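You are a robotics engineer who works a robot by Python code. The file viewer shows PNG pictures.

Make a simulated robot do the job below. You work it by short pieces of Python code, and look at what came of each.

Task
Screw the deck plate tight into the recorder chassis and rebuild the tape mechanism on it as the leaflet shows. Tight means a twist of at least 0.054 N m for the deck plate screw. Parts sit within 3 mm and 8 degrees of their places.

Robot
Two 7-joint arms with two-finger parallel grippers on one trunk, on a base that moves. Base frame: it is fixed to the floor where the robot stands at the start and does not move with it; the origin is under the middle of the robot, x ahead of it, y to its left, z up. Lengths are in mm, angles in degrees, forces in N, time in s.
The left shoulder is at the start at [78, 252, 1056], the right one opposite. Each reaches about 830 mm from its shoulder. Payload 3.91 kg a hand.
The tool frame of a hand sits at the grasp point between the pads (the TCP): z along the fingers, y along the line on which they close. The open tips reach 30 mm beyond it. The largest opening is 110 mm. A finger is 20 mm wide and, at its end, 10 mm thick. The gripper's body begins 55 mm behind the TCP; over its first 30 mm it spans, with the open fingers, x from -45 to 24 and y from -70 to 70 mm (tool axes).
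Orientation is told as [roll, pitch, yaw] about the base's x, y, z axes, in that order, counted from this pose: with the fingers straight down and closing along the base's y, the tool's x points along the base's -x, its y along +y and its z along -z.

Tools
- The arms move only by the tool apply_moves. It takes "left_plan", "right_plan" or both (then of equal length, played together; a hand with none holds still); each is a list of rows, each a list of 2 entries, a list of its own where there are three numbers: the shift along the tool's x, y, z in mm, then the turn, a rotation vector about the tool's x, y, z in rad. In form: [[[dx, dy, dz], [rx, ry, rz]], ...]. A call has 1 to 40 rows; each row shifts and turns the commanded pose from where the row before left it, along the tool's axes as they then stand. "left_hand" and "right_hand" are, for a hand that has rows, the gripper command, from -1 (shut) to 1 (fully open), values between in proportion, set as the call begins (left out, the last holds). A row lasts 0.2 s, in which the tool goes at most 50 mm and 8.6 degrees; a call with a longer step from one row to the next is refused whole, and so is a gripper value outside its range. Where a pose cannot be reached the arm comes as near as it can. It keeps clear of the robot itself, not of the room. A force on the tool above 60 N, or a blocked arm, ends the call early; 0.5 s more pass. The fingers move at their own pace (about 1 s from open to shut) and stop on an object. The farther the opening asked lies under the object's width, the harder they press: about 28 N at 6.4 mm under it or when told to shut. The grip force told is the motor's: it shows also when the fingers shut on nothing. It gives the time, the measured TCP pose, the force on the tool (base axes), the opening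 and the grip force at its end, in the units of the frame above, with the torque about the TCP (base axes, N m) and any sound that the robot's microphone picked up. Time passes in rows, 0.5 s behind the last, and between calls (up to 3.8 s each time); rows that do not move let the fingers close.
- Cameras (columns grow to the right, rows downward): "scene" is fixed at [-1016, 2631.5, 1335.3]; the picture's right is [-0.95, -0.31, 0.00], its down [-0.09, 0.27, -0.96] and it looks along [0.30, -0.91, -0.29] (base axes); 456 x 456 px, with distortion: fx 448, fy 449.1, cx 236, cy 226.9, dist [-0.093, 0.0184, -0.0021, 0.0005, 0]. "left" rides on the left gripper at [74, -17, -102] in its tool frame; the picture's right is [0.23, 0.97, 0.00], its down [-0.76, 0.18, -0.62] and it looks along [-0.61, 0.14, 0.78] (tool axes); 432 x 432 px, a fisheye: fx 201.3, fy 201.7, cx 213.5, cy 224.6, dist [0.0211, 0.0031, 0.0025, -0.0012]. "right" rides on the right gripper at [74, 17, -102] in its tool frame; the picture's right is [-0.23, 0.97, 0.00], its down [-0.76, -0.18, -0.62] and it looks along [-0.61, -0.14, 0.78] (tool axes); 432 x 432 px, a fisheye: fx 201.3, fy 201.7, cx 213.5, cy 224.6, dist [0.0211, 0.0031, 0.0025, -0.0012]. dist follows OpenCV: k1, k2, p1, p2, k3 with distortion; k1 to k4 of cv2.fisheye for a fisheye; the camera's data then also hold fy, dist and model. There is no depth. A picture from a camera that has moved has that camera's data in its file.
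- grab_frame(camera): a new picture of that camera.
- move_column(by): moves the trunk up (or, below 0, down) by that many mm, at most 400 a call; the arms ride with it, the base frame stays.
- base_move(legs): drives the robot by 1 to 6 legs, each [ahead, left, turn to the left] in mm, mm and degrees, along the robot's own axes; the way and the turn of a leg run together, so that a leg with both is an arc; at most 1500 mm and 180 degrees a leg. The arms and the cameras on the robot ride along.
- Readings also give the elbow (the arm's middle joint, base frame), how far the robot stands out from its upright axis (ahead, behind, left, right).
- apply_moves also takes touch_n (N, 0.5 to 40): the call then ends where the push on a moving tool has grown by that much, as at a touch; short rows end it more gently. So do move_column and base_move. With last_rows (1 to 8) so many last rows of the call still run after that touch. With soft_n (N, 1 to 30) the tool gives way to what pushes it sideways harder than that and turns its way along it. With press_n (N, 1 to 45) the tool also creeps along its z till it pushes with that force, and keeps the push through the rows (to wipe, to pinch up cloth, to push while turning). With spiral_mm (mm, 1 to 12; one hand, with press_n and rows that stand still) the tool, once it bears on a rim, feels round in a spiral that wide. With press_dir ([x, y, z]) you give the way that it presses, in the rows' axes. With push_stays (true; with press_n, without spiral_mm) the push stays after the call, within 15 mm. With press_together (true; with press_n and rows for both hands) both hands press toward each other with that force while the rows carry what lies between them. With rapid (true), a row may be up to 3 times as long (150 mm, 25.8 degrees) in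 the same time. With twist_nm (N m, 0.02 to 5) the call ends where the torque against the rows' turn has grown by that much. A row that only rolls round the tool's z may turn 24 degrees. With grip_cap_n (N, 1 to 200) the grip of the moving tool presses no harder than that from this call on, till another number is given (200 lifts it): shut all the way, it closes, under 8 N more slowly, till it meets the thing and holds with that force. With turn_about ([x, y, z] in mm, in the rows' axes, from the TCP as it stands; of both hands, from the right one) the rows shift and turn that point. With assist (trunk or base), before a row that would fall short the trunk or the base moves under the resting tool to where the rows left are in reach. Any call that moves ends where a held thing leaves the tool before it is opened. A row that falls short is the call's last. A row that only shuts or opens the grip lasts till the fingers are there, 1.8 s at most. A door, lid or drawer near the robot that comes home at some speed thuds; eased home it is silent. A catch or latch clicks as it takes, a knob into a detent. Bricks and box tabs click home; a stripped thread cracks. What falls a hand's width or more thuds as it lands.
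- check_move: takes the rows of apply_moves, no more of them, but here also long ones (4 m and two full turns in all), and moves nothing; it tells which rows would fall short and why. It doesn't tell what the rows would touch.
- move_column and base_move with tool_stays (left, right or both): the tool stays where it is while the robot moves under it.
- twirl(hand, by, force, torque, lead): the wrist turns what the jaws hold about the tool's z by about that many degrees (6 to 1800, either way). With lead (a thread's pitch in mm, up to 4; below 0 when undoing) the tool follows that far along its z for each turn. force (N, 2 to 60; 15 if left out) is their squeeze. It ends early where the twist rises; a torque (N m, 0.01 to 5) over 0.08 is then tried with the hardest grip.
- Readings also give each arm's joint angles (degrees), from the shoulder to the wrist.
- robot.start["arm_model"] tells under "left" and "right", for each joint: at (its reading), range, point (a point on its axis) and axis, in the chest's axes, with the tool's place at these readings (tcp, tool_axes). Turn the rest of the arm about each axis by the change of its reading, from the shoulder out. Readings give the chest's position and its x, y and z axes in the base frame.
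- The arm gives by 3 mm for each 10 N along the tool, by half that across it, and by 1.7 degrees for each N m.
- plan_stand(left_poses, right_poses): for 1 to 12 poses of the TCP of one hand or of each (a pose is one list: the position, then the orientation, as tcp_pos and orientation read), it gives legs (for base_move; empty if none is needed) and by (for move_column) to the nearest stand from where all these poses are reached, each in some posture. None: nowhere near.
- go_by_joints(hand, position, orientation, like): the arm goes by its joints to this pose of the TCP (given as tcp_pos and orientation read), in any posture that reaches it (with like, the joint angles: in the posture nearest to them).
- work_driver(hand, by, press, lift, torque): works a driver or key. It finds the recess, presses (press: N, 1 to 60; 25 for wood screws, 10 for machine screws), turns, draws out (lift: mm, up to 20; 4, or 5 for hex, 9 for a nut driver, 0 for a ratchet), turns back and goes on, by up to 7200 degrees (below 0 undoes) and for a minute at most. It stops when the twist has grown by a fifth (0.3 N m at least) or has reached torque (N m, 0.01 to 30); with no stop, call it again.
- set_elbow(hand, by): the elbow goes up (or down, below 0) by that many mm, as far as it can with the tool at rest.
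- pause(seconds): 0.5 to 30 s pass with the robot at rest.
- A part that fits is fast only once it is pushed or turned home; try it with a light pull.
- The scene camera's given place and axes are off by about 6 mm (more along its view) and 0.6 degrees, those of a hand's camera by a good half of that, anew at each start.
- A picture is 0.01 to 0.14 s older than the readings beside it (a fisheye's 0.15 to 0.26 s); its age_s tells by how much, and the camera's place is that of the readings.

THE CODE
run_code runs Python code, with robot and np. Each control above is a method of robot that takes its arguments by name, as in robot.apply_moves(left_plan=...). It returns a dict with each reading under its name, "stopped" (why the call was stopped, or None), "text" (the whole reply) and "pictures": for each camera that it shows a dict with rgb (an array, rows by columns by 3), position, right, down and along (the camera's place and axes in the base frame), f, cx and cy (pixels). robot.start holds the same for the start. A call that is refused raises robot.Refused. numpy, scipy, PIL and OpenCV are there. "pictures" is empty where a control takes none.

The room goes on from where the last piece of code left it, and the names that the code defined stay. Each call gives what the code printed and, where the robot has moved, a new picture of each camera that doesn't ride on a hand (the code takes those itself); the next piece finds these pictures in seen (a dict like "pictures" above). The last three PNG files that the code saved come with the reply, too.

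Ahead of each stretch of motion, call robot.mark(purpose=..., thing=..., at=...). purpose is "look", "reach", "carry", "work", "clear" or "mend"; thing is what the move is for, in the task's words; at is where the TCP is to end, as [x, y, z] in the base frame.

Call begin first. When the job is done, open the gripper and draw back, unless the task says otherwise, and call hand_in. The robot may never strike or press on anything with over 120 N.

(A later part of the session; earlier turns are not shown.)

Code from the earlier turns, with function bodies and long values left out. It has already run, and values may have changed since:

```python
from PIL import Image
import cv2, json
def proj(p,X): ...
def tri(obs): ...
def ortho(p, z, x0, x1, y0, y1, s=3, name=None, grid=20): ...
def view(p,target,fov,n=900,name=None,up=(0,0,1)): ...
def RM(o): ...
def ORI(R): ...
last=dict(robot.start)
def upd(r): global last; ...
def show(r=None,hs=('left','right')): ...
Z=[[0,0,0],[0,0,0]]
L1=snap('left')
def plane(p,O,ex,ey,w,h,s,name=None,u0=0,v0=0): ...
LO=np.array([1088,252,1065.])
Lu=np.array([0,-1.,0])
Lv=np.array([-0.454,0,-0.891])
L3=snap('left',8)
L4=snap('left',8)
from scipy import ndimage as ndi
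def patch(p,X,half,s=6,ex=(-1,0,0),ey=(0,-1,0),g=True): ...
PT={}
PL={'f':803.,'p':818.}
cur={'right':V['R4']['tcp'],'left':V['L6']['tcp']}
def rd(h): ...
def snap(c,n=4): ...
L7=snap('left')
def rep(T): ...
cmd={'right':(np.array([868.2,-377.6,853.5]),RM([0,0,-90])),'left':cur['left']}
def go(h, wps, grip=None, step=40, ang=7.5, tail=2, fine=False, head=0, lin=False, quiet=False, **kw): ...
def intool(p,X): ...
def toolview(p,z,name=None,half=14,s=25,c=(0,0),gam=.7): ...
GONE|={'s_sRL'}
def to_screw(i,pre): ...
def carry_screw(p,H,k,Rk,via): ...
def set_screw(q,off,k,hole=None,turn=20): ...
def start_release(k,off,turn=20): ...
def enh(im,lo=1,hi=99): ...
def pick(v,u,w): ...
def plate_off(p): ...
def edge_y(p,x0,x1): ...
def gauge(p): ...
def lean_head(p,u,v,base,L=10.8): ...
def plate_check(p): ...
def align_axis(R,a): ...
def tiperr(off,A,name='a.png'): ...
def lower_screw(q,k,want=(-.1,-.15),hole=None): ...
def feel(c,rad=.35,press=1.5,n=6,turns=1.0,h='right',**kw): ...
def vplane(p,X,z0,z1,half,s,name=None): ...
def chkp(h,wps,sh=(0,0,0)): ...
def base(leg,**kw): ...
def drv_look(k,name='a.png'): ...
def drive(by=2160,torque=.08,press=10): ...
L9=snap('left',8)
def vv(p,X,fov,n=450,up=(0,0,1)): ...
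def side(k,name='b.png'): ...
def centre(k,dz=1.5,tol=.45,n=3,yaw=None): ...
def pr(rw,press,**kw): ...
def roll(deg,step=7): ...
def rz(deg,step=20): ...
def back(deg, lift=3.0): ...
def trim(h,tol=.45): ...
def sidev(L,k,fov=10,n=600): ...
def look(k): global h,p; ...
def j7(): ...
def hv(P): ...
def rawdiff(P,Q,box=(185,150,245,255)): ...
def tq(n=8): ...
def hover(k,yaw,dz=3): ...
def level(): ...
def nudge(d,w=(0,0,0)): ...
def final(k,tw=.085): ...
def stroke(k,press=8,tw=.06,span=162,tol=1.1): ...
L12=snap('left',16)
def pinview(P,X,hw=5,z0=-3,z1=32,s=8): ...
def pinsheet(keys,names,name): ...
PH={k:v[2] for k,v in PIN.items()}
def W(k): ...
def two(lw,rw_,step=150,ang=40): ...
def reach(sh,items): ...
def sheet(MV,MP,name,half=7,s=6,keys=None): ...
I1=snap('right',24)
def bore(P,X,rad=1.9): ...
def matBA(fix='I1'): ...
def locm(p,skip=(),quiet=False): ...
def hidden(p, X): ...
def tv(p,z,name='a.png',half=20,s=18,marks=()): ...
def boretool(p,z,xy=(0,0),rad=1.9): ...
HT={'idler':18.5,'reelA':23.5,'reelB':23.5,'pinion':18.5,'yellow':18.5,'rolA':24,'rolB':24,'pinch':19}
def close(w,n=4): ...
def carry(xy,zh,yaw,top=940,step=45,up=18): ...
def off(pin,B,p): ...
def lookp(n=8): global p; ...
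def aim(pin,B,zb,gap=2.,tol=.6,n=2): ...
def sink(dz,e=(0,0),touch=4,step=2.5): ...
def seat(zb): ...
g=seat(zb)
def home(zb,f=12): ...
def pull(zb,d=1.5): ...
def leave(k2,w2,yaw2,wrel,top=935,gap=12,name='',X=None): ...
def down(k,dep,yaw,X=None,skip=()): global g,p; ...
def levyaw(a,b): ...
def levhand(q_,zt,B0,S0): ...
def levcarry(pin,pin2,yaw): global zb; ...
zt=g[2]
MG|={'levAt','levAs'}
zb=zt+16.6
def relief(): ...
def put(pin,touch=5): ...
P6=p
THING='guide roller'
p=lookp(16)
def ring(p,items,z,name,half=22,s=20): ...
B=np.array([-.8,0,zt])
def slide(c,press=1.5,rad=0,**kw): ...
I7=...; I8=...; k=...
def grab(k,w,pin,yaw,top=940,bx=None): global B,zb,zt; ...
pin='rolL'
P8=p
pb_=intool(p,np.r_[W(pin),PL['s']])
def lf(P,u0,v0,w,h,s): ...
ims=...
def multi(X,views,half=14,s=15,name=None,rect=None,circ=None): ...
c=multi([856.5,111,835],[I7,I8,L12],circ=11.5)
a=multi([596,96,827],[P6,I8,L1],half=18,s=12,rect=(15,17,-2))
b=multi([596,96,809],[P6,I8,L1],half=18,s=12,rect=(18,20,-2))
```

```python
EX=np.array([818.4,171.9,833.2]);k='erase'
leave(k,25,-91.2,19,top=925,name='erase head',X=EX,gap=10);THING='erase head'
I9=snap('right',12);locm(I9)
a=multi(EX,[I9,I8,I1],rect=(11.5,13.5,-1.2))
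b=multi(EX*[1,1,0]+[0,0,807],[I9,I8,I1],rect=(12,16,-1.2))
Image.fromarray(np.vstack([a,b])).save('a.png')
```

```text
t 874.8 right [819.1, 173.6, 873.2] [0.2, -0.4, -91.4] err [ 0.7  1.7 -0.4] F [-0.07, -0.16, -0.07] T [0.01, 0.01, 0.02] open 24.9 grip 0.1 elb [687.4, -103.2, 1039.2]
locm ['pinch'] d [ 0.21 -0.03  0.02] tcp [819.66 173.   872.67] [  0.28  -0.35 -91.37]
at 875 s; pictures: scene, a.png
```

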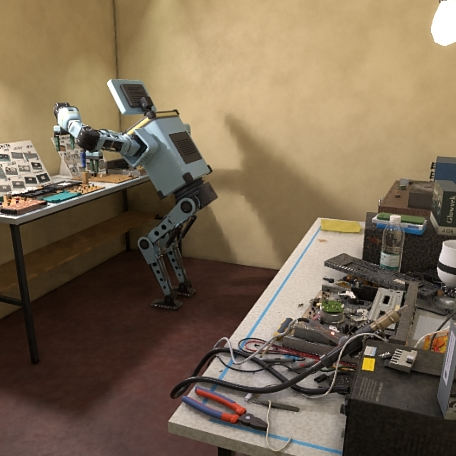

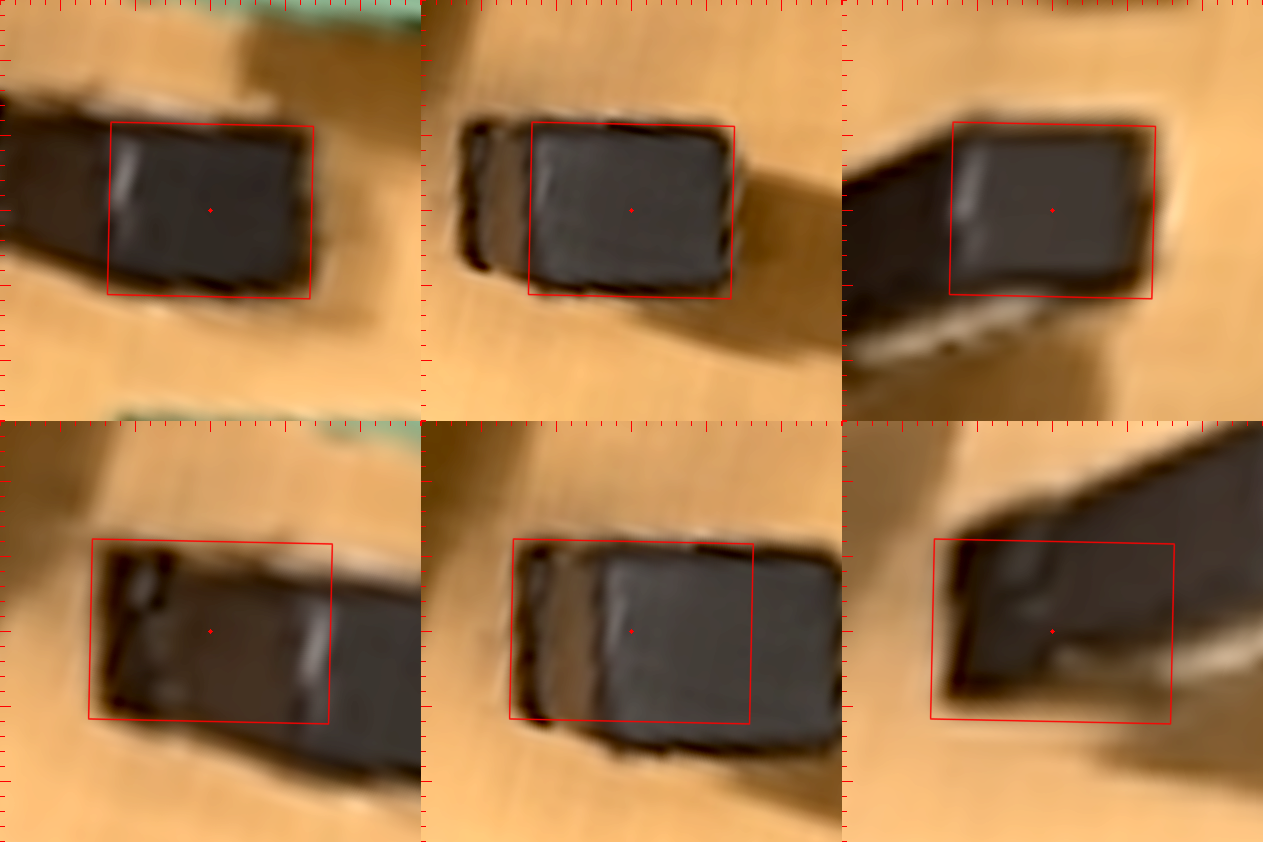

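```python
def box(p,items,z,name,half=22,s=20):
    t,R=p['tcp'];im=enh(toolview(p,z,half=half,s=s)).copy();m=im.shape[0]//2;c=R.T@(p['position']-t)
    for it in items:
        x,y,zz=it[:3];f=(z-c[2])/(zz-c[2]);F=lambda a,b:((m-(c[1]+(b-c[1])*f)*s)*16,(m+(c[0]+(a-c[0])*f)*s)*16)
        if len(it)==4:cv2.circle(im,tuple(int(v) for v in F(x,y)),int(it[3]*f*s*16),(255,0,0),1,cv2.LINE_AA,4)
        else:cv2.polylines(im,[np.array([F(x+a*it[3]/2,y+b*it[4]/2) for a,b in((1,1),(1,-1),(-1,-1),(-1,1))]).astype(np.int32)],True,(255,0,0),1,cv2.LINE_AA,4)
    if name:Image.fromarray(im).save(name)
    return im
def down2(X,dep,yaw):
    global p,g
    tg=X+[0,0,30.4-dep];Rw=RM([0,0,yaw])
    go('right',[(np.r_[tg[:2],X[2]+30.4+2],Rw),(tg,Rw)],fine=True,step=12,tail=2,quiet=True)
    p=snap('right',12);locm(p);g=intool(p,X);print('  at grip',g.round(2),'F',last['right_mean force'])
down2(EX,13,-91.2)
box(p,[(g[0],g[1],g[2],13.5,11.5),(g[0],g[1],g[2]+24,16,11.5)],g[2]+12,'a.png');I10=p
```

```text
locm [] d [0. 0. 0.] tcp [818.29 171.87 851.51] [  0.18   0.14 -91.4 ]
  at grip [-1.000e-02  5.000e-02  1.831e+01] F [-0.13, -0.09, 0.21]
at 876 s; pictures: scene, a.png
```

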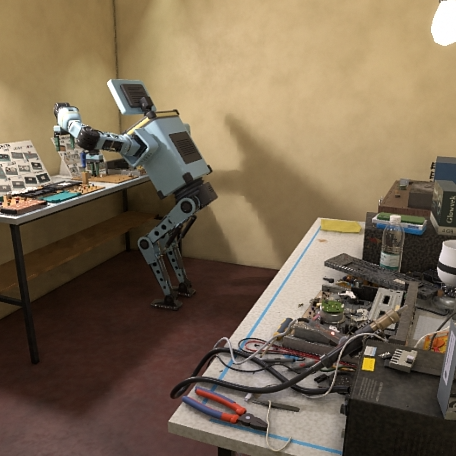

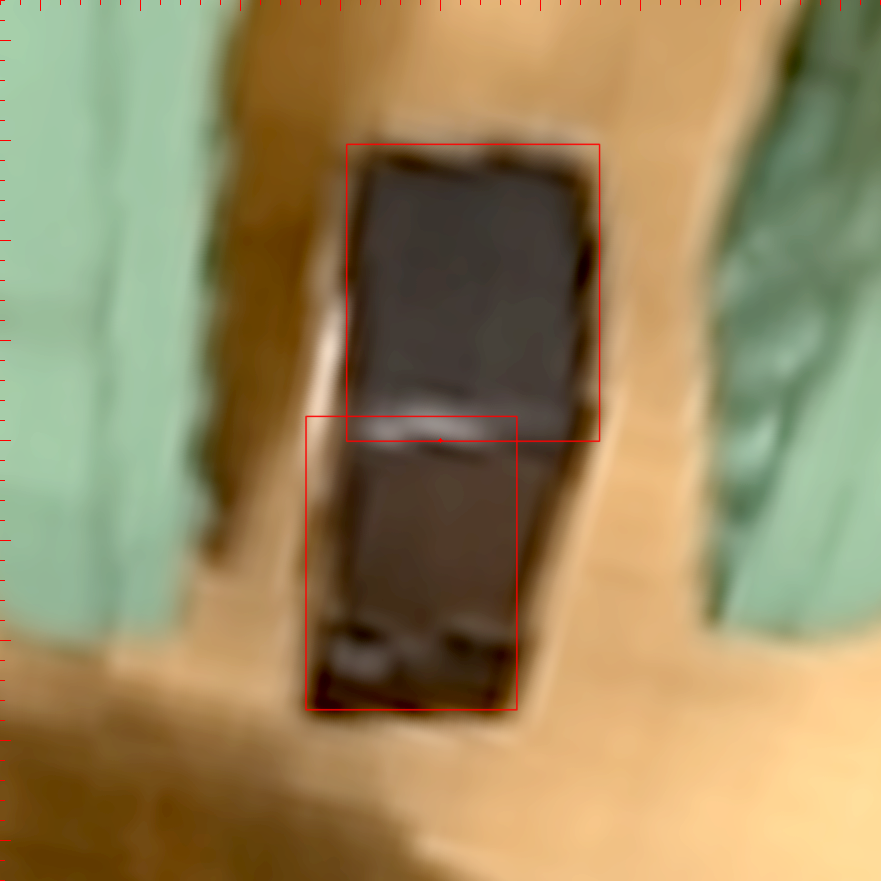

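```python
zt=g[2];close(11);zb=zt+24.2;B=np.array([.35,0,zt])
c=cur['right'][0]
robot.mark(purpose='carry',thing=THING,at=[*W('erase'),PL['s']+zb])
r=upd(robot.apply_moves(right_plan=[[[0,0,-2],[0,0,0]]]*2+[[[0,0,-4],[0,0,0]]]*4+[Z]*2));show(r,('right',));cmd['right']=cur['right']=rd('right')
p=snap('right',12);I11=p
box(p,[(B[0],0,zt,13.5,11.5),(B[0],0,zb,16,11.5)],zt+18,'a.png',half=26,s=17)
ortho(p,806.5,800,840,150,195,16,'b.png',grid=10)
```

```text
closed 10.7 22.1 [-0.05, -0.04, 0.39]
t 879.2 stopped: None
  right [816.6, 169.9, 871.2] [0.2, 0.1, -91.4] F [1.0, 0.2, 0.0] T [0.06, -0.04, 0.0] open 10.7 grip 21.5
at 879 s; pictures: scene, a.png, b.png
```

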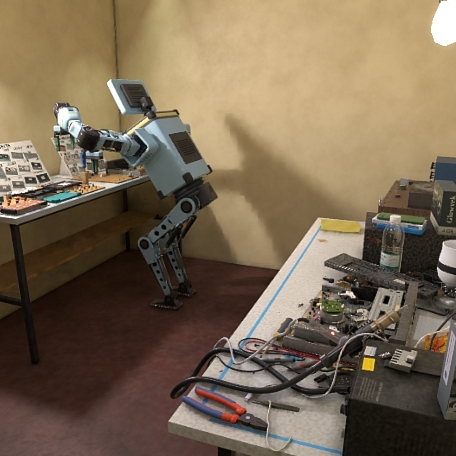

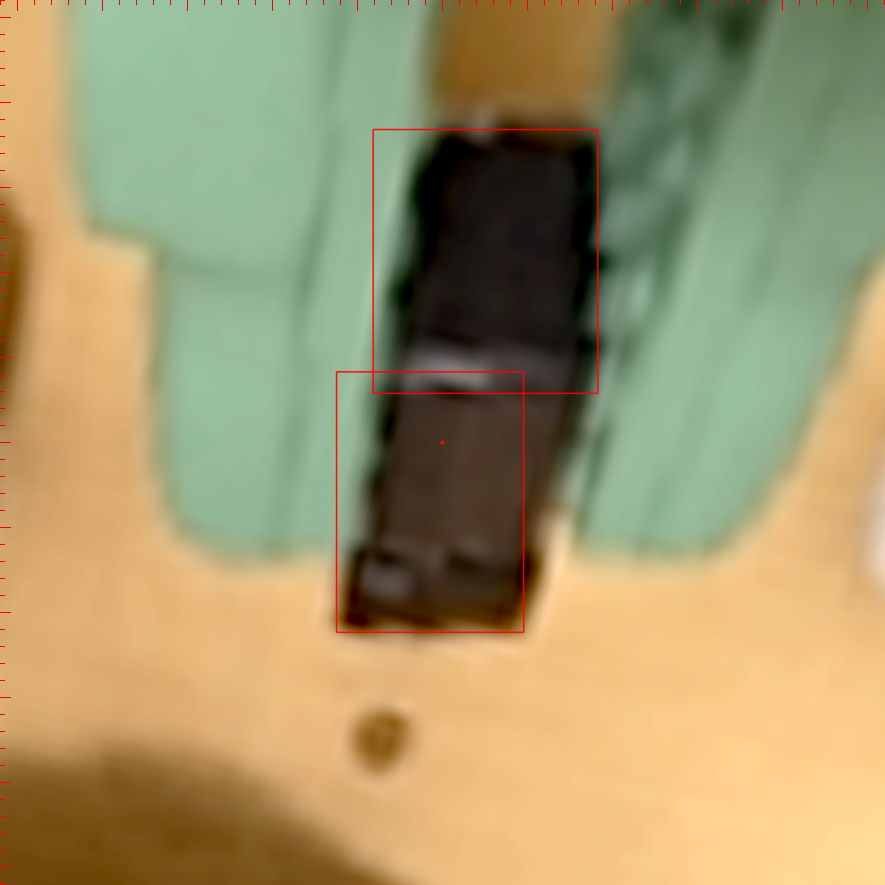

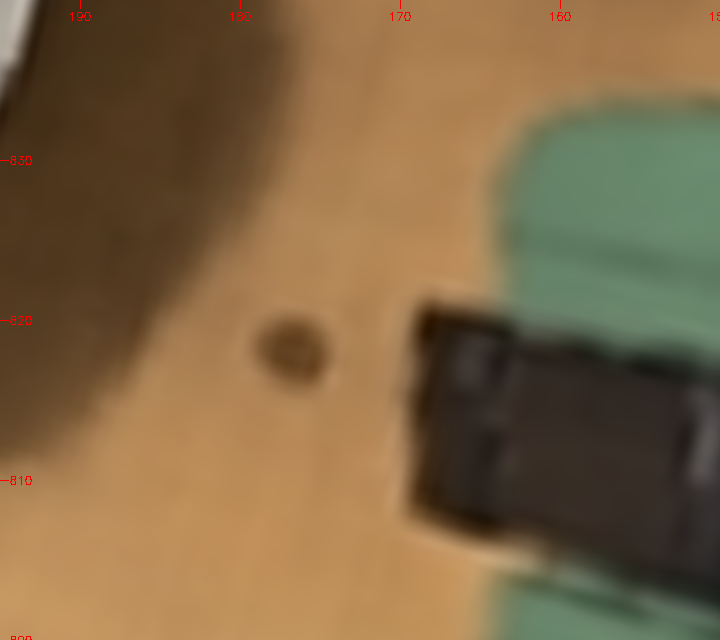

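```python
B=np.array([.3,-.15,zt]);pin='erase';PH['erase']=6
def carryto(pin,yaw,top=None,up=8):
    Rw=RM([0,0,yaw]);xy=W(pin)-(Rw@B)[:2];zh=PL['s']+PH[pin]+zb+4
    robot.mark(purpose='carry',thing=THING,at=[*xy,PL['s']+zb])
    carry(xy,zh,yaw,top=top or zb+900,up=up);lookp()
    Image.fromarray(cv2.resize(p['rgb'],None,fx=2,fy=2,interpolation=cv2.INTER_CUBIC)).save('a.png')
GONE|={'s_e2'}
carryto(pin,-91.2);print(off(pin,B,p),ORI(p['tcp'][1]))
e1=intool(p,PT['s_e1'])
box(p,[(B[0],B[1],zt,13.5,11.5),(B[0],B[1],zb,16,11.5),(*e1,1.8)],zt+24,'b.png',half=26,s=17)
```

```text
t 882.3 right [683.8, -73.7, 883.2] [-0.3, 0.1, -91.1] err [2.  1.5 0.3] F [-0.34, -0.08, 0.06] T [-0.02, -0.02, 0.01] open 10.7 grip 22.4 elb [558.0, -355.1, 1036.4]
(array([-0.85593832, -2.56948413]), np.float64(46.060716550427394)) [-2.94208430e-01  8.15827568e-02 -9.09073912e+01]
at 882 s; pictures: scene, a.png, b.png
```

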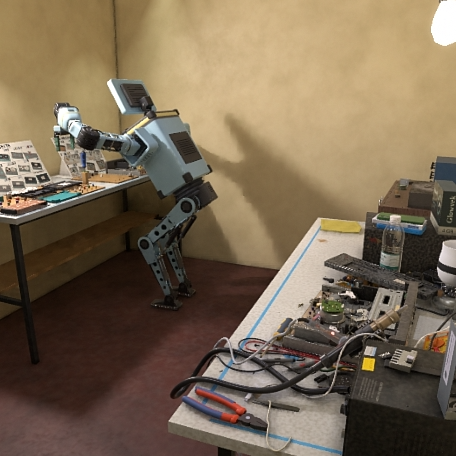

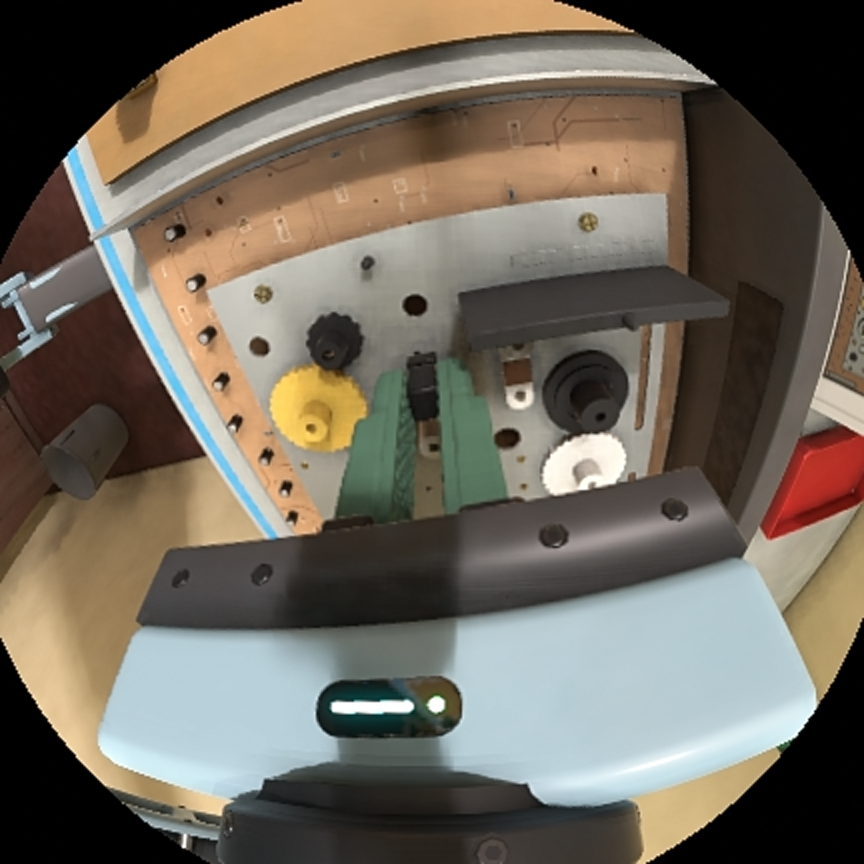

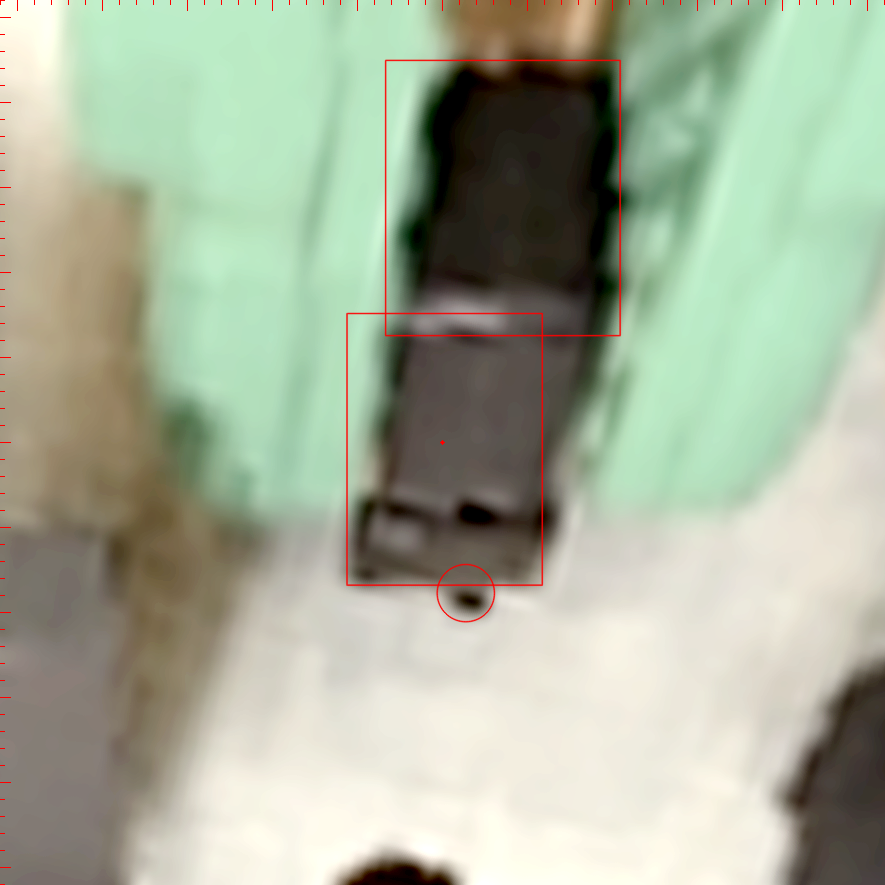

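```python
GONE|={'s_e1'}
e,gap=aim(pin,B,zb,tol=.5)
sink(gap+PH[pin]+1.,e,touch=3,step=1.5);gg=seat(zb);print(off(pin,B,p))
box(p,[(B[0],B[1],zt,13.5,11.5),(B[0],B[1],zb,16,11.5)],zt+24,'b.png',half=26,s=17)
```

```text
off [-0.86 -2.57] gap 3.5 n 14
  off [-0.33  0.17] gap 2.1 n 15
t 885.1 stopped: stopped in row 7 (right hand): the force on the tool changed by as much as was asked; the commanded pose now lies on the row's line, as far along as the tool got
  right [680.8, -74.8, 876.3] [-0.2, 0.2, -91.1] F [-1.0, 1.3, -1.6] T [0.01, -0.05, -0.03] open 10.7 grip 21.7
  bottom above plate 1.16 F [-1.69, 0.53, -1.73]
(array([0.18581652, 0.18282822]), np.float64(37.679344350443735))
at 886 s; pictures: scene, b.png
```

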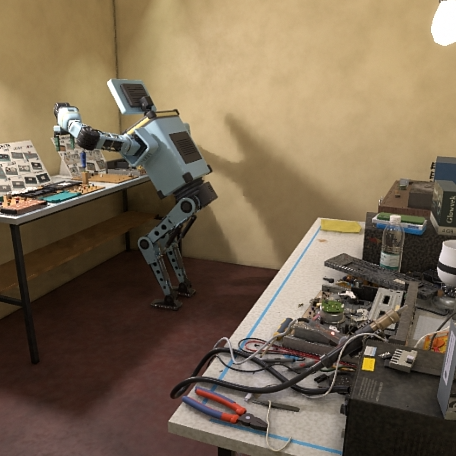

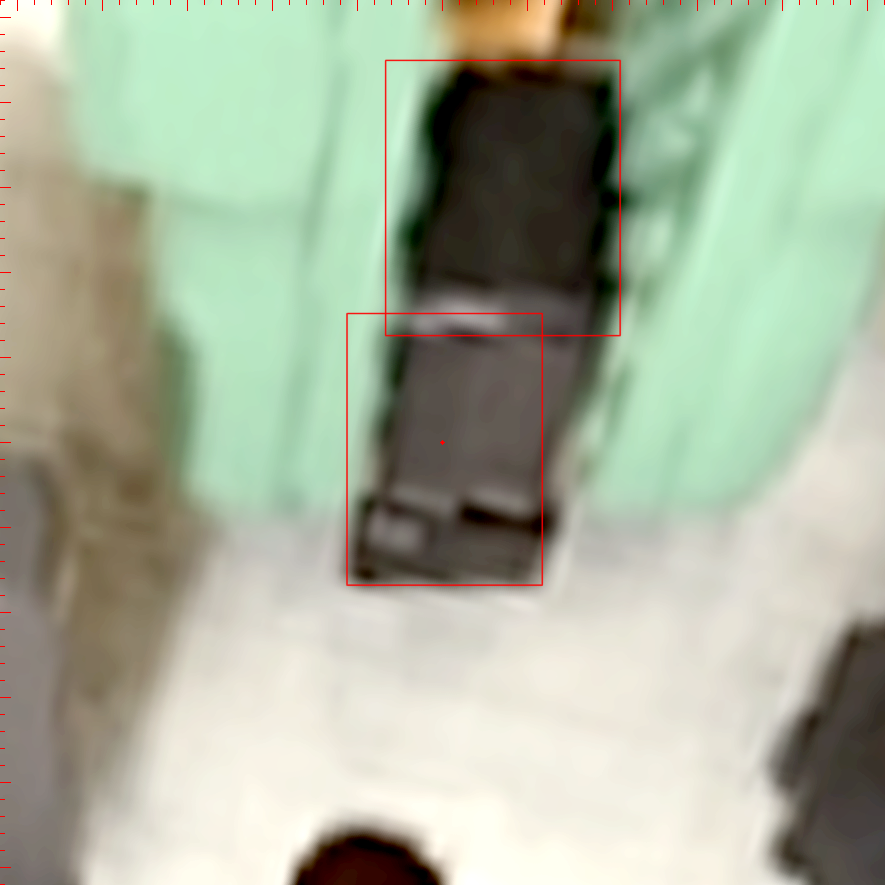

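```python
robot.mark(purpose='work',thing=THING,at=list(cur['right'][0]))
gg=home(zb,14)
box(p,[(B[0],B[1],zt,13.5,11.5),(B[0],B[1],zb,16,11.5)],zt+24,'b.png',half=26,s=17)
fz=pull(zb,last['right_mean force'][2]/2.3+1.4)
```

```text
t 886.7 stopped: None
  right [680.8, -74.7, 876.3] [0.0, 0.1, -91.1] F [-2.4, -0.4, 12.9] T [-0.04, 0.06, 0.02] open 10.7 grip 21.4
  mean [-1.6, -0.73, 12.61] j7 -17.4
  bottom above plate 1.32 F [-1.97, -1.14, 13.51]
  pull F [-1.12, 2.38, -2.64]
  bottom above plate 1.34
at 888 s; pictures: scene, b.png
```

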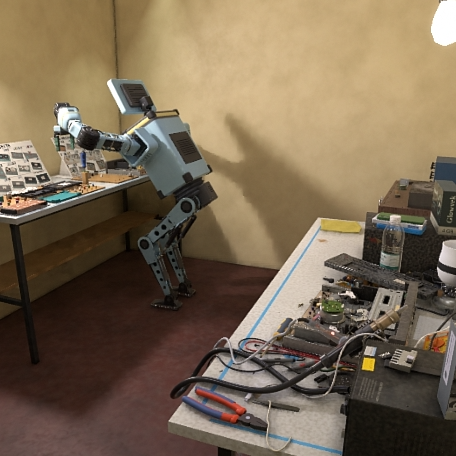

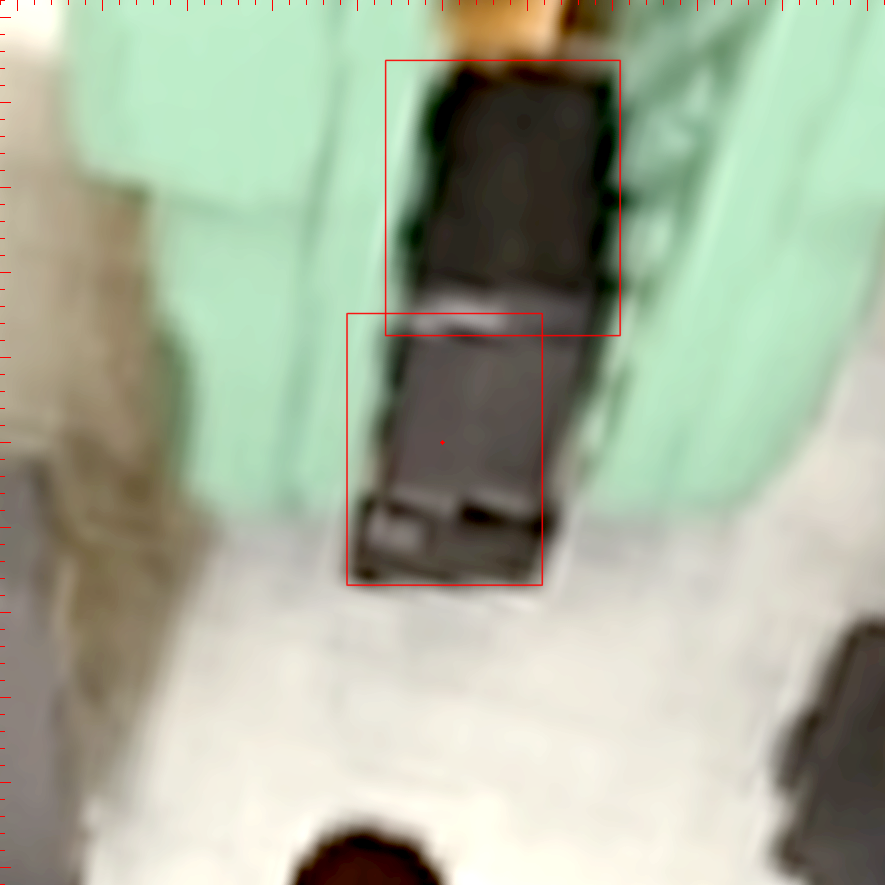

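```python
AU=np.array([598.2,97.2,832.]);k='audio'
leave(k,30,-91.2,19,top=915,name='audio head',X=AU,gap=10);THING='audio head'
I12=snap('right',12);cur['right']=I12['tcp']
a=multi(AU,[I12,P6,I8],half=16,s=13,rect=(15.5,17.5,-1.2))
b=multi(AU*[1,1,0]+[0,0,810],[I12,P6,I8],half=16,s=13,rect=(18,21,-1.2))
Image.fromarray(np.vstack([a,b])).save('a.png')
ims=[enh(view(P,AU-[0,0,12],fov,450)['rgb']) for P,fov in ((I12,20),(P6,14),(I8,12))]
Image.fromarray(np.hstack(ims)).save('b.png')
Image.fromarray(np.hstack([lf(L4,300,105,45,45,14),lf(L4,262,140,45,45,14)])).save('c.png')
```

```text
t 892.8 right [598.3, 97.5, 872.5] [0.1, 0.1, -91.0] err [0.1 0.3 0.1] F [-0.2, 0.07, -0.37] T [0.01, -0.02, 0.02] open 30.1 grip 0.1 elb [666.2, -199.0, 1032.7]
at 893 s; pictures: scene, a.png, b.png, c.png
```

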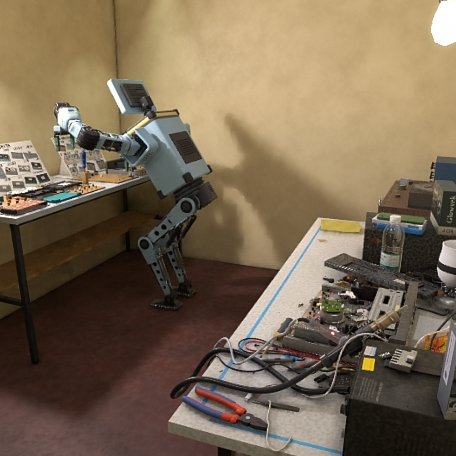

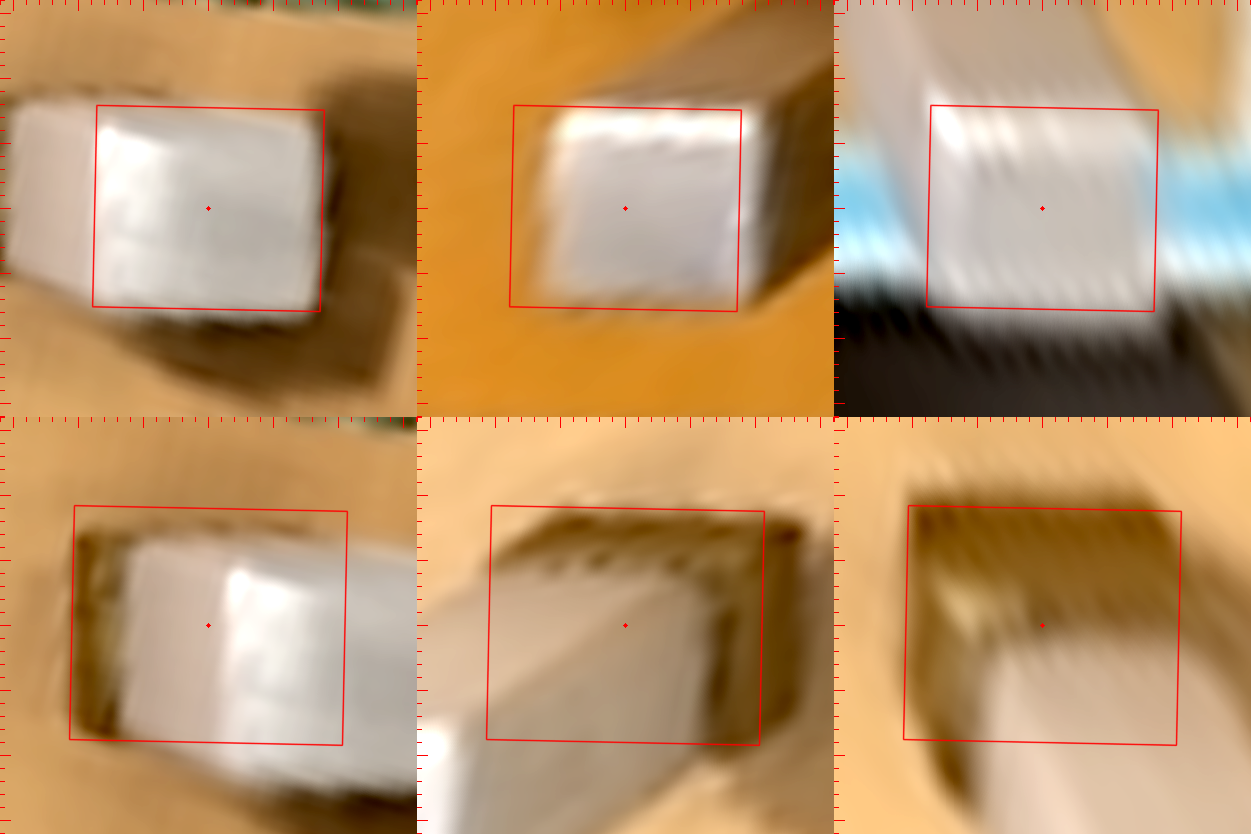

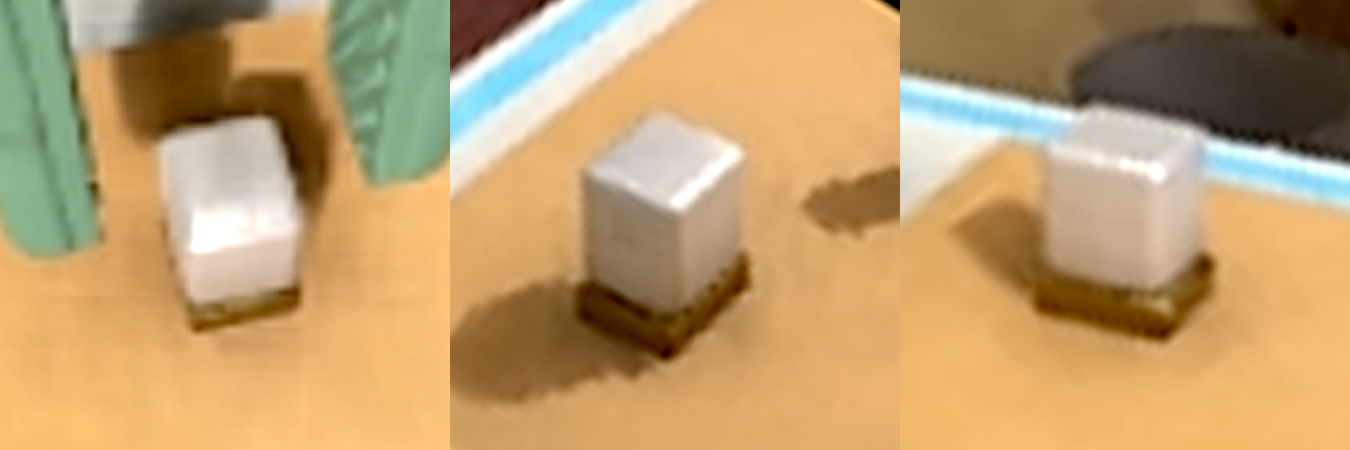

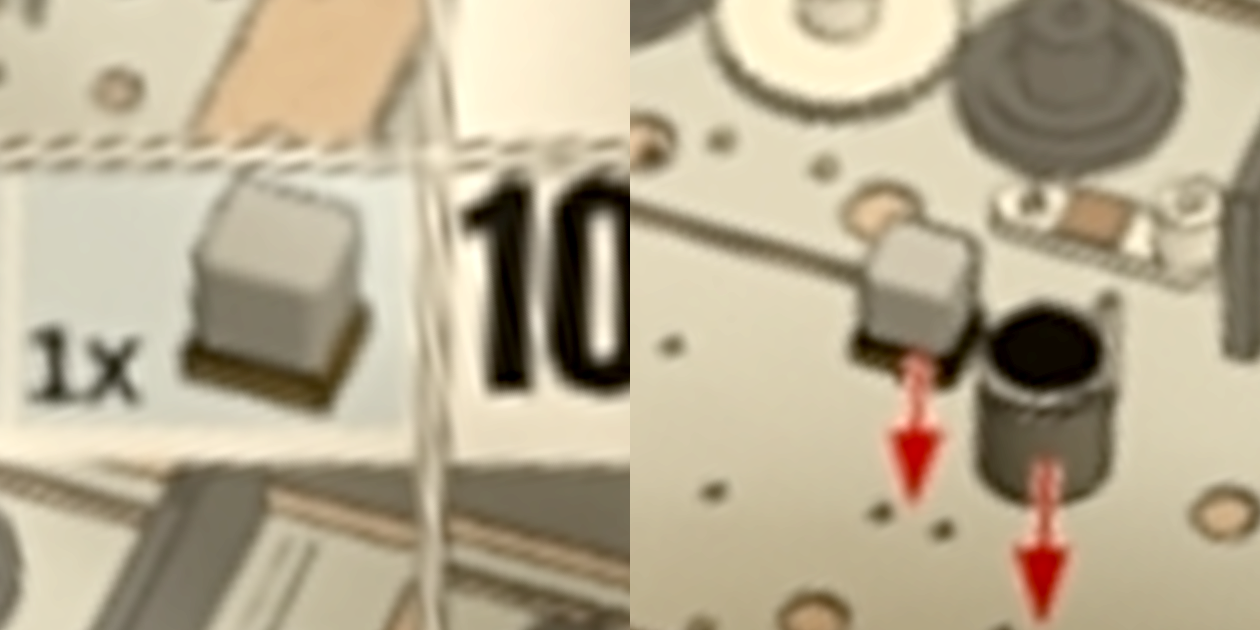

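```python
AU=np.array([597.9,97.3,831.4])
down2(AU,13,-91.2)
box(p,[(g[0],g[1],g[2],18,16),(g[0],g[1],g[2]+24.6,22,16),(g[0],g[1],g[2]+20.6,22,16)],g[2]+12,'a.png',half=24,s=18);I13=p
```

```text
locm [] d [0. 0. 0.] tcp [596.98  97.31 850.65] [ 9.000e-02  8.000e-02 -9.103e+01]
  at grip [-0.02  0.9  19.26] F [0.06, 0.17, -0.04]
at 894 s; pictures: scene, a.png
```

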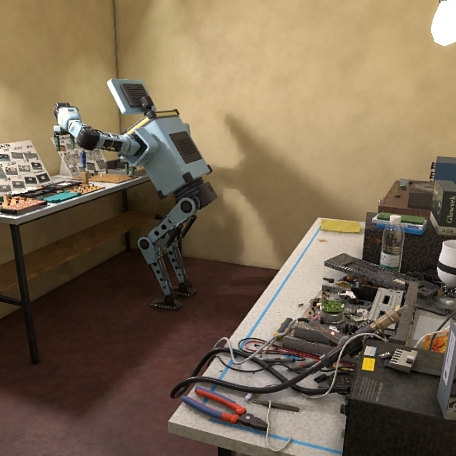

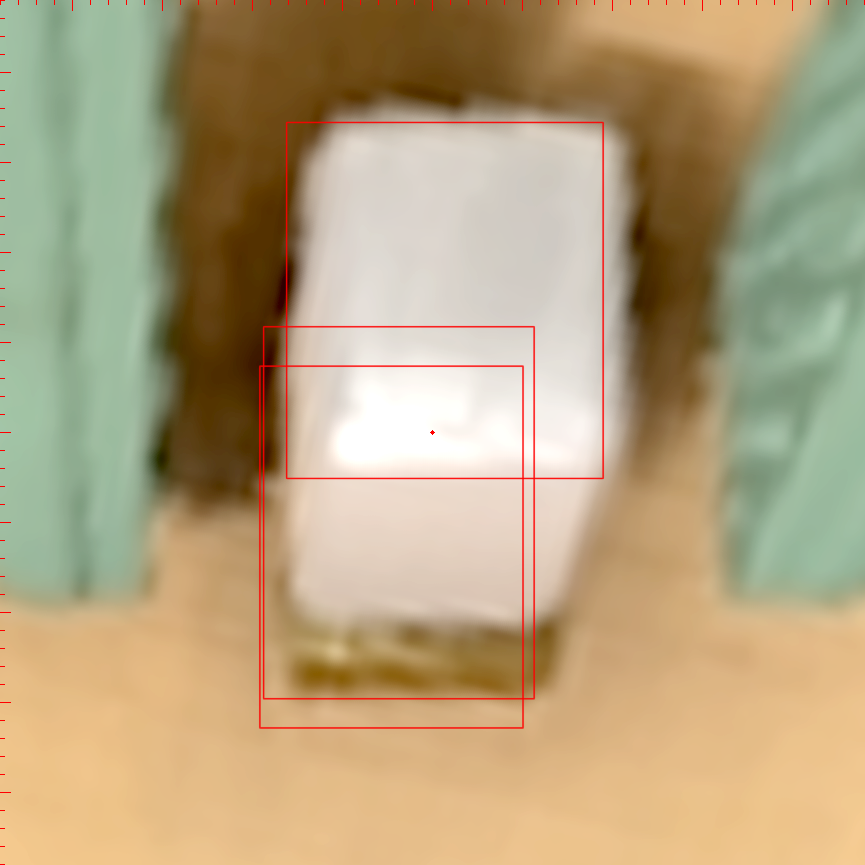

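```python
zt=g[2];close(16);zb=zt+24.5;B=np.array([-.55,0,zt]);pin='audio';PH['audio']=6
GONE|={'s_a1','s_a2'}
carryto(pin,-91.2,top=zb+885,up=16);print(off(pin,B,p),ORI(p['tcp'][1]))
e1=intool(p,PT['s_a1'])
box(p,[(B[0],B[1],zt,18,16),(B[0],B[1],zb,19.5,16),(*e1,1.8)],zt+24,'b.png',half=28,s=16)
```

```text
closed 15.0 19.8 [-0.11, -0.05, 0.07]
t 898.6 right [641.5, -202.4, 883.1] [0.1, 0.0, -91.6] err [-1.6 -1.   0. ] F [0.18, -0.31, -0.37] T [-0.02, 0.03, 0.01] open 15.0 grip 18.7 elb [421.5, -419.8, 1053.1]
(array([1.09246462, 1.20207272]), np.float64(45.93616252866282)) [ 6.09743848e-02  5.21942720e-02 -9.13932936e+01]
at 899 s; pictures: scene, a.png, b.png
```

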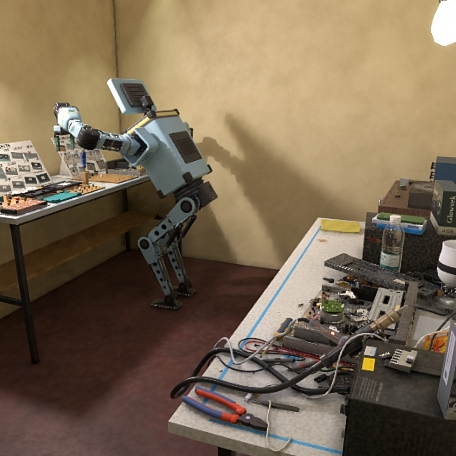

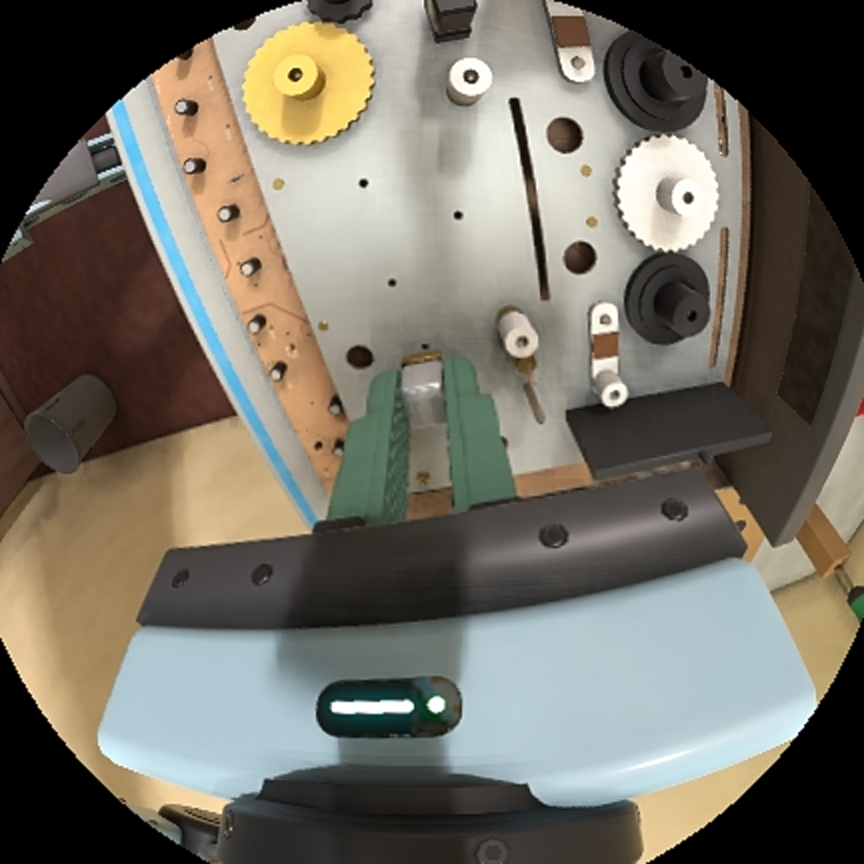

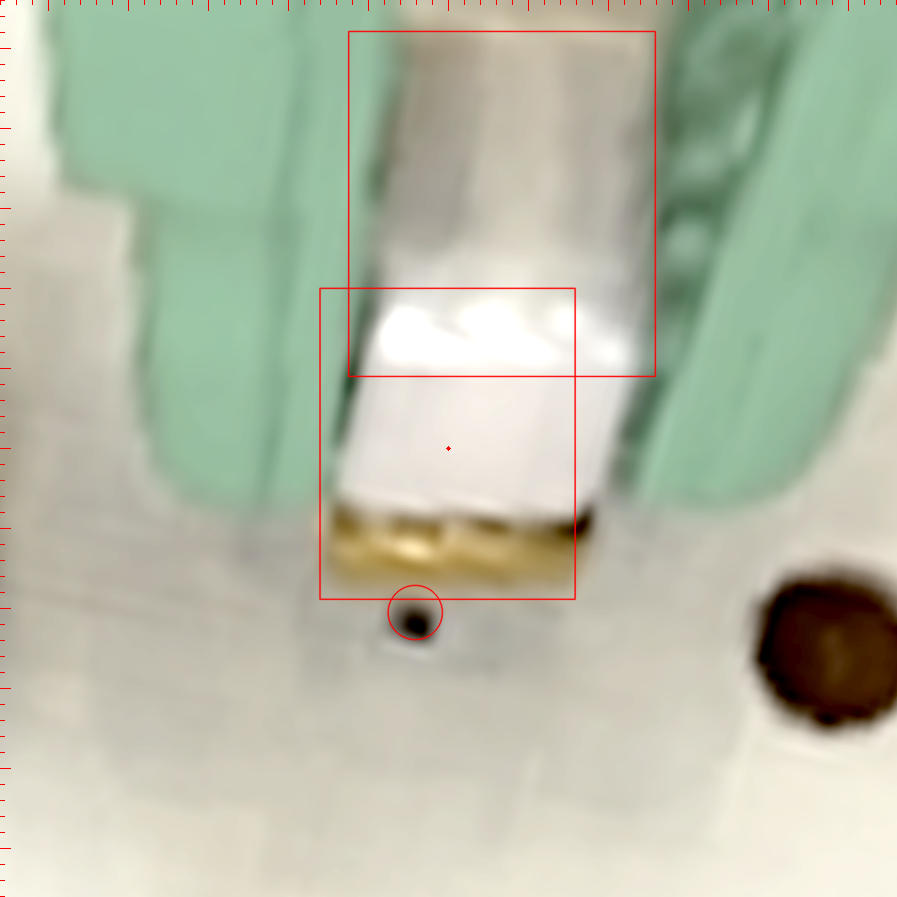

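```python
B=np.array([-.85,-.3,zt])
e,gap=aim(pin,B,zb,tol=.5)
sink(gap+PH[pin]+1.,e,touch=3,step=1.5);gg=seat(zb);print(off(pin,B,p))
box(p,[(B[0],B[1],zt,18,16),(B[0],B[1],zb,19.5,16)],zt+24,'b.png',half=28,s=16)
```

```text
off [1.39 1.5 ] gap 2.2 n 15
  off [-0.44  0.  ] gap 2.3 n 15
t 901.3 stopped: None
  right [642.0, -200.4, 875.2] [0.2, 0.0, -91.6] F [-0.5, 0.1, -0.9] T [0.04, 0.0, -0.04] open 15.0 grip 19.8
  bottom above plate 0.10 F [-0.27, -0.57, -0.24]
(array([-0.03649211,  0.24973946]), np.float64(37.854858444715916))
at 902 s; pictures: scene, b.png
```

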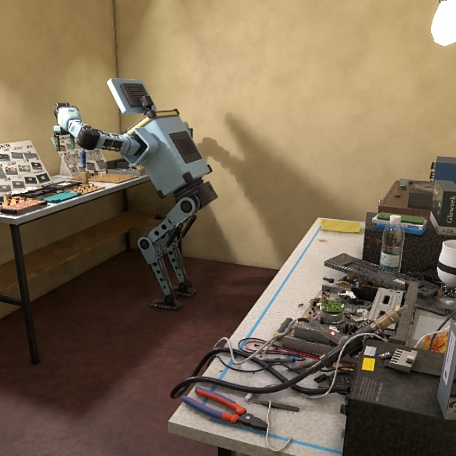

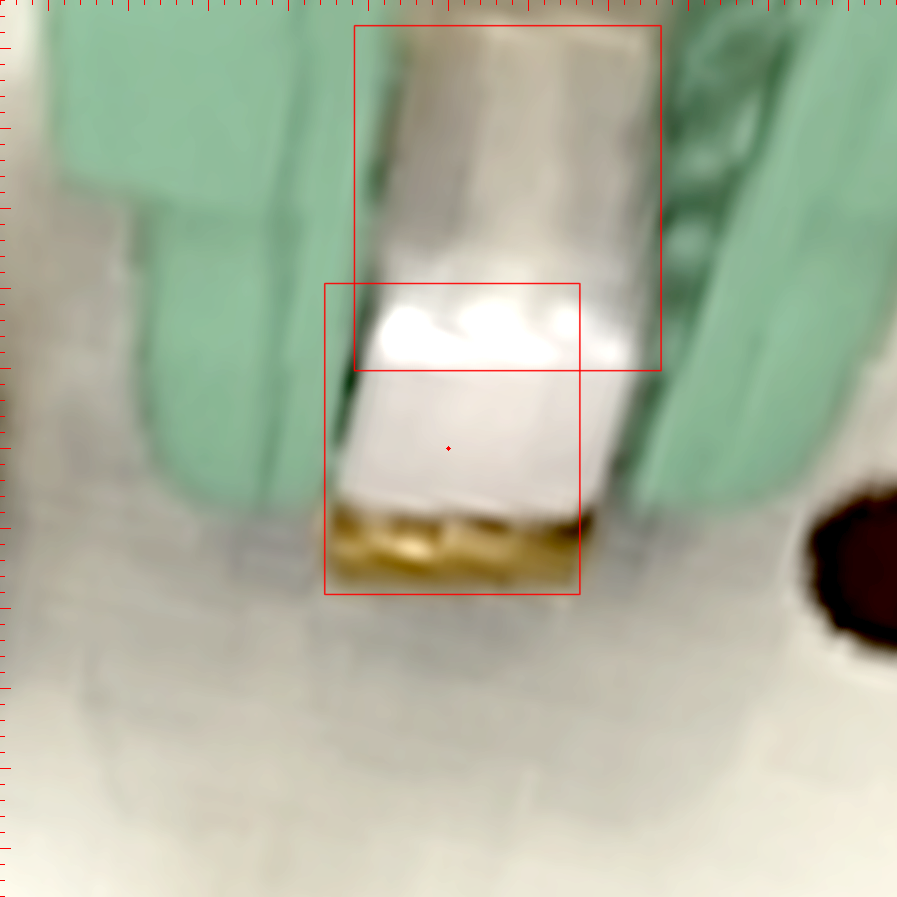

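```python
robot.mark(purpose='work',thing=THING,at=list(cur['right'][0]))
gg=home(zb,14)
fz=pull(zb,last['right_mean force'][2]/2.3+1.4)
```

```text
t 903.0 stopped: None
  right [641.6, -201.7, 873.7] [0.1, -0.1, -91.6] F [-1.6, -1.2, 12.6] T [-0.02, 0.03, -0.01] open 15.0 grip 19.3
  mean [-0.78, -0.89, 11.84] j7 -37.9
   ['heard: snap']
  bottom above plate -1.38 F [-1.03, -0.64, 11.71]
  pull F [-2.47, -0.77, -3.68]
  bottom above plate -1.32
at 905 s; pictures: scene
```

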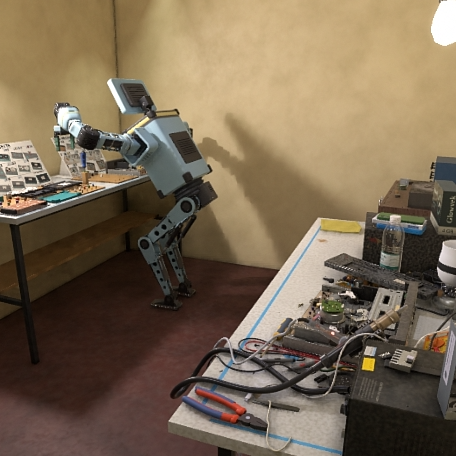

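```python
print([k_ for k_ in last if not k_.startswith(('left','right'))],last.get('heard'))
_am=robot.apply_moves
HEARD=[]
def upd(r):
    global last
    last={**last,**{k:v for k,v in r.items() if k!='pictures'}}
    for l in r.get('text','').split('\n'):
        if l.startswith('heard'):HEARD.append((r.get('time'),l));print('   >>>',l)
    return r
```

```text
['stopped', 'text', 'time', 'trunk travel left (down, up)', 'robot x, y, heading', 'stands out', 'chest position', 'chest axes', 'pictures', 'arm_model', 'stopped in row 7 (right hand)', 'stopped in row 8 (right hand)', 'stopped in row 5 (right hand)', 'stopped in row 9 (right hand)', 'stopped in row 11 (right hand)', 'stopped in row 2 (right hand)', 'stopped in row 6 (right hand)', 'turned', 'stopped in row 4 (right hand)', 'stopped in row 33 (right hand)', 'stopped in row 13 (right hand)', 'stopped in row 28 (right hand)', 'stopped in row 26 (right hand)', 'stopped in row 10 (right hand)', 'heard'] snap
at 905 s; pictures: none, as the robot has not moved
```

```python
P9=lookp(12)
def padc(P,X):
    X=np.array(X,float)
    for it in range(3):
        im,Y=patch(P,X,9,6,g=False);im=im.astype(float);br=(im[...,0]-im[...,2])/(im.sum(-1)+30)
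        rr=np.abs(Y-X)[...,:2].max(-1);core=np.median(br[rr<3]);
        lum=im.sum(-1);bg=np.percentile(br,15);w=np.clip(((br-bg)/(core-bg)-.35)/.3,0,1)*(rr<8)
        lab,n=ndi.label(w>0);w=w*(lab==lab[54,54]);X=(Y*w[...,None]).sum((0,1))/w.sum()
    return X,w.sum()/36
cands={k_:v for k_,v in globals().items() if isinstance(v,dict) and 'rgb' in v and 'ob' in v and k_ in('P6','P7','P8','P9')}
for side_,(a,b) in {'L':('levLo','levLi'),'R':('levRo','levRi')}.items():
    X0=np.r_[W(a)*.42+W(b)*.58,836];obs=[];ims=[]
    for nm,P in cands.items():
        u=proj(P,X0[None])[0]
        ims.append(multi(X0,[P],half=24,s=7))
        if np.linalg.norm(u-[213,224])>205 or hidden(P,X0):continue
        X,ar=padc(P,X0);print(side_,nm,X.round(2),round(ar),P['position'].round(0));
        if 110<ar<175:obs.append((P,*proj(P,X[None])[0]))
    if len(obs)>1:print(tri(obs))
    Image.fromarray(np.hstack(ims)).save('a.png' if side_=='L' else 'b.png')
```

```text
L P6 [721.1  -85.44 836.  ] 141 [703. -62. 971.]
L P7 [721.23 -85.6  836.  ] 140 [ 696. -117.  995.]
L P8 [721.25 -84.96 836.  ] 133 [699. -28. 974.]
(array([721.34108444, -85.4640422 , 835.03332598]), [0.18, 0.07, 0.12])
R P6 [ 718.32 -208.92  836.  ] 127 [703. -62. 971.]
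R P7 [ 718.33 -209.35  836.  ] 125 [ 696. -117.  995.]
R P9 [ 718.09 -209.21  836.  ] 124 [ 662. -128.  975.]
(array([ 718.40761498, -209.70507029,  835.27394919]), [0.01, 0.06, 0.06])
at 905 s; pictures: a.png, b.png
```

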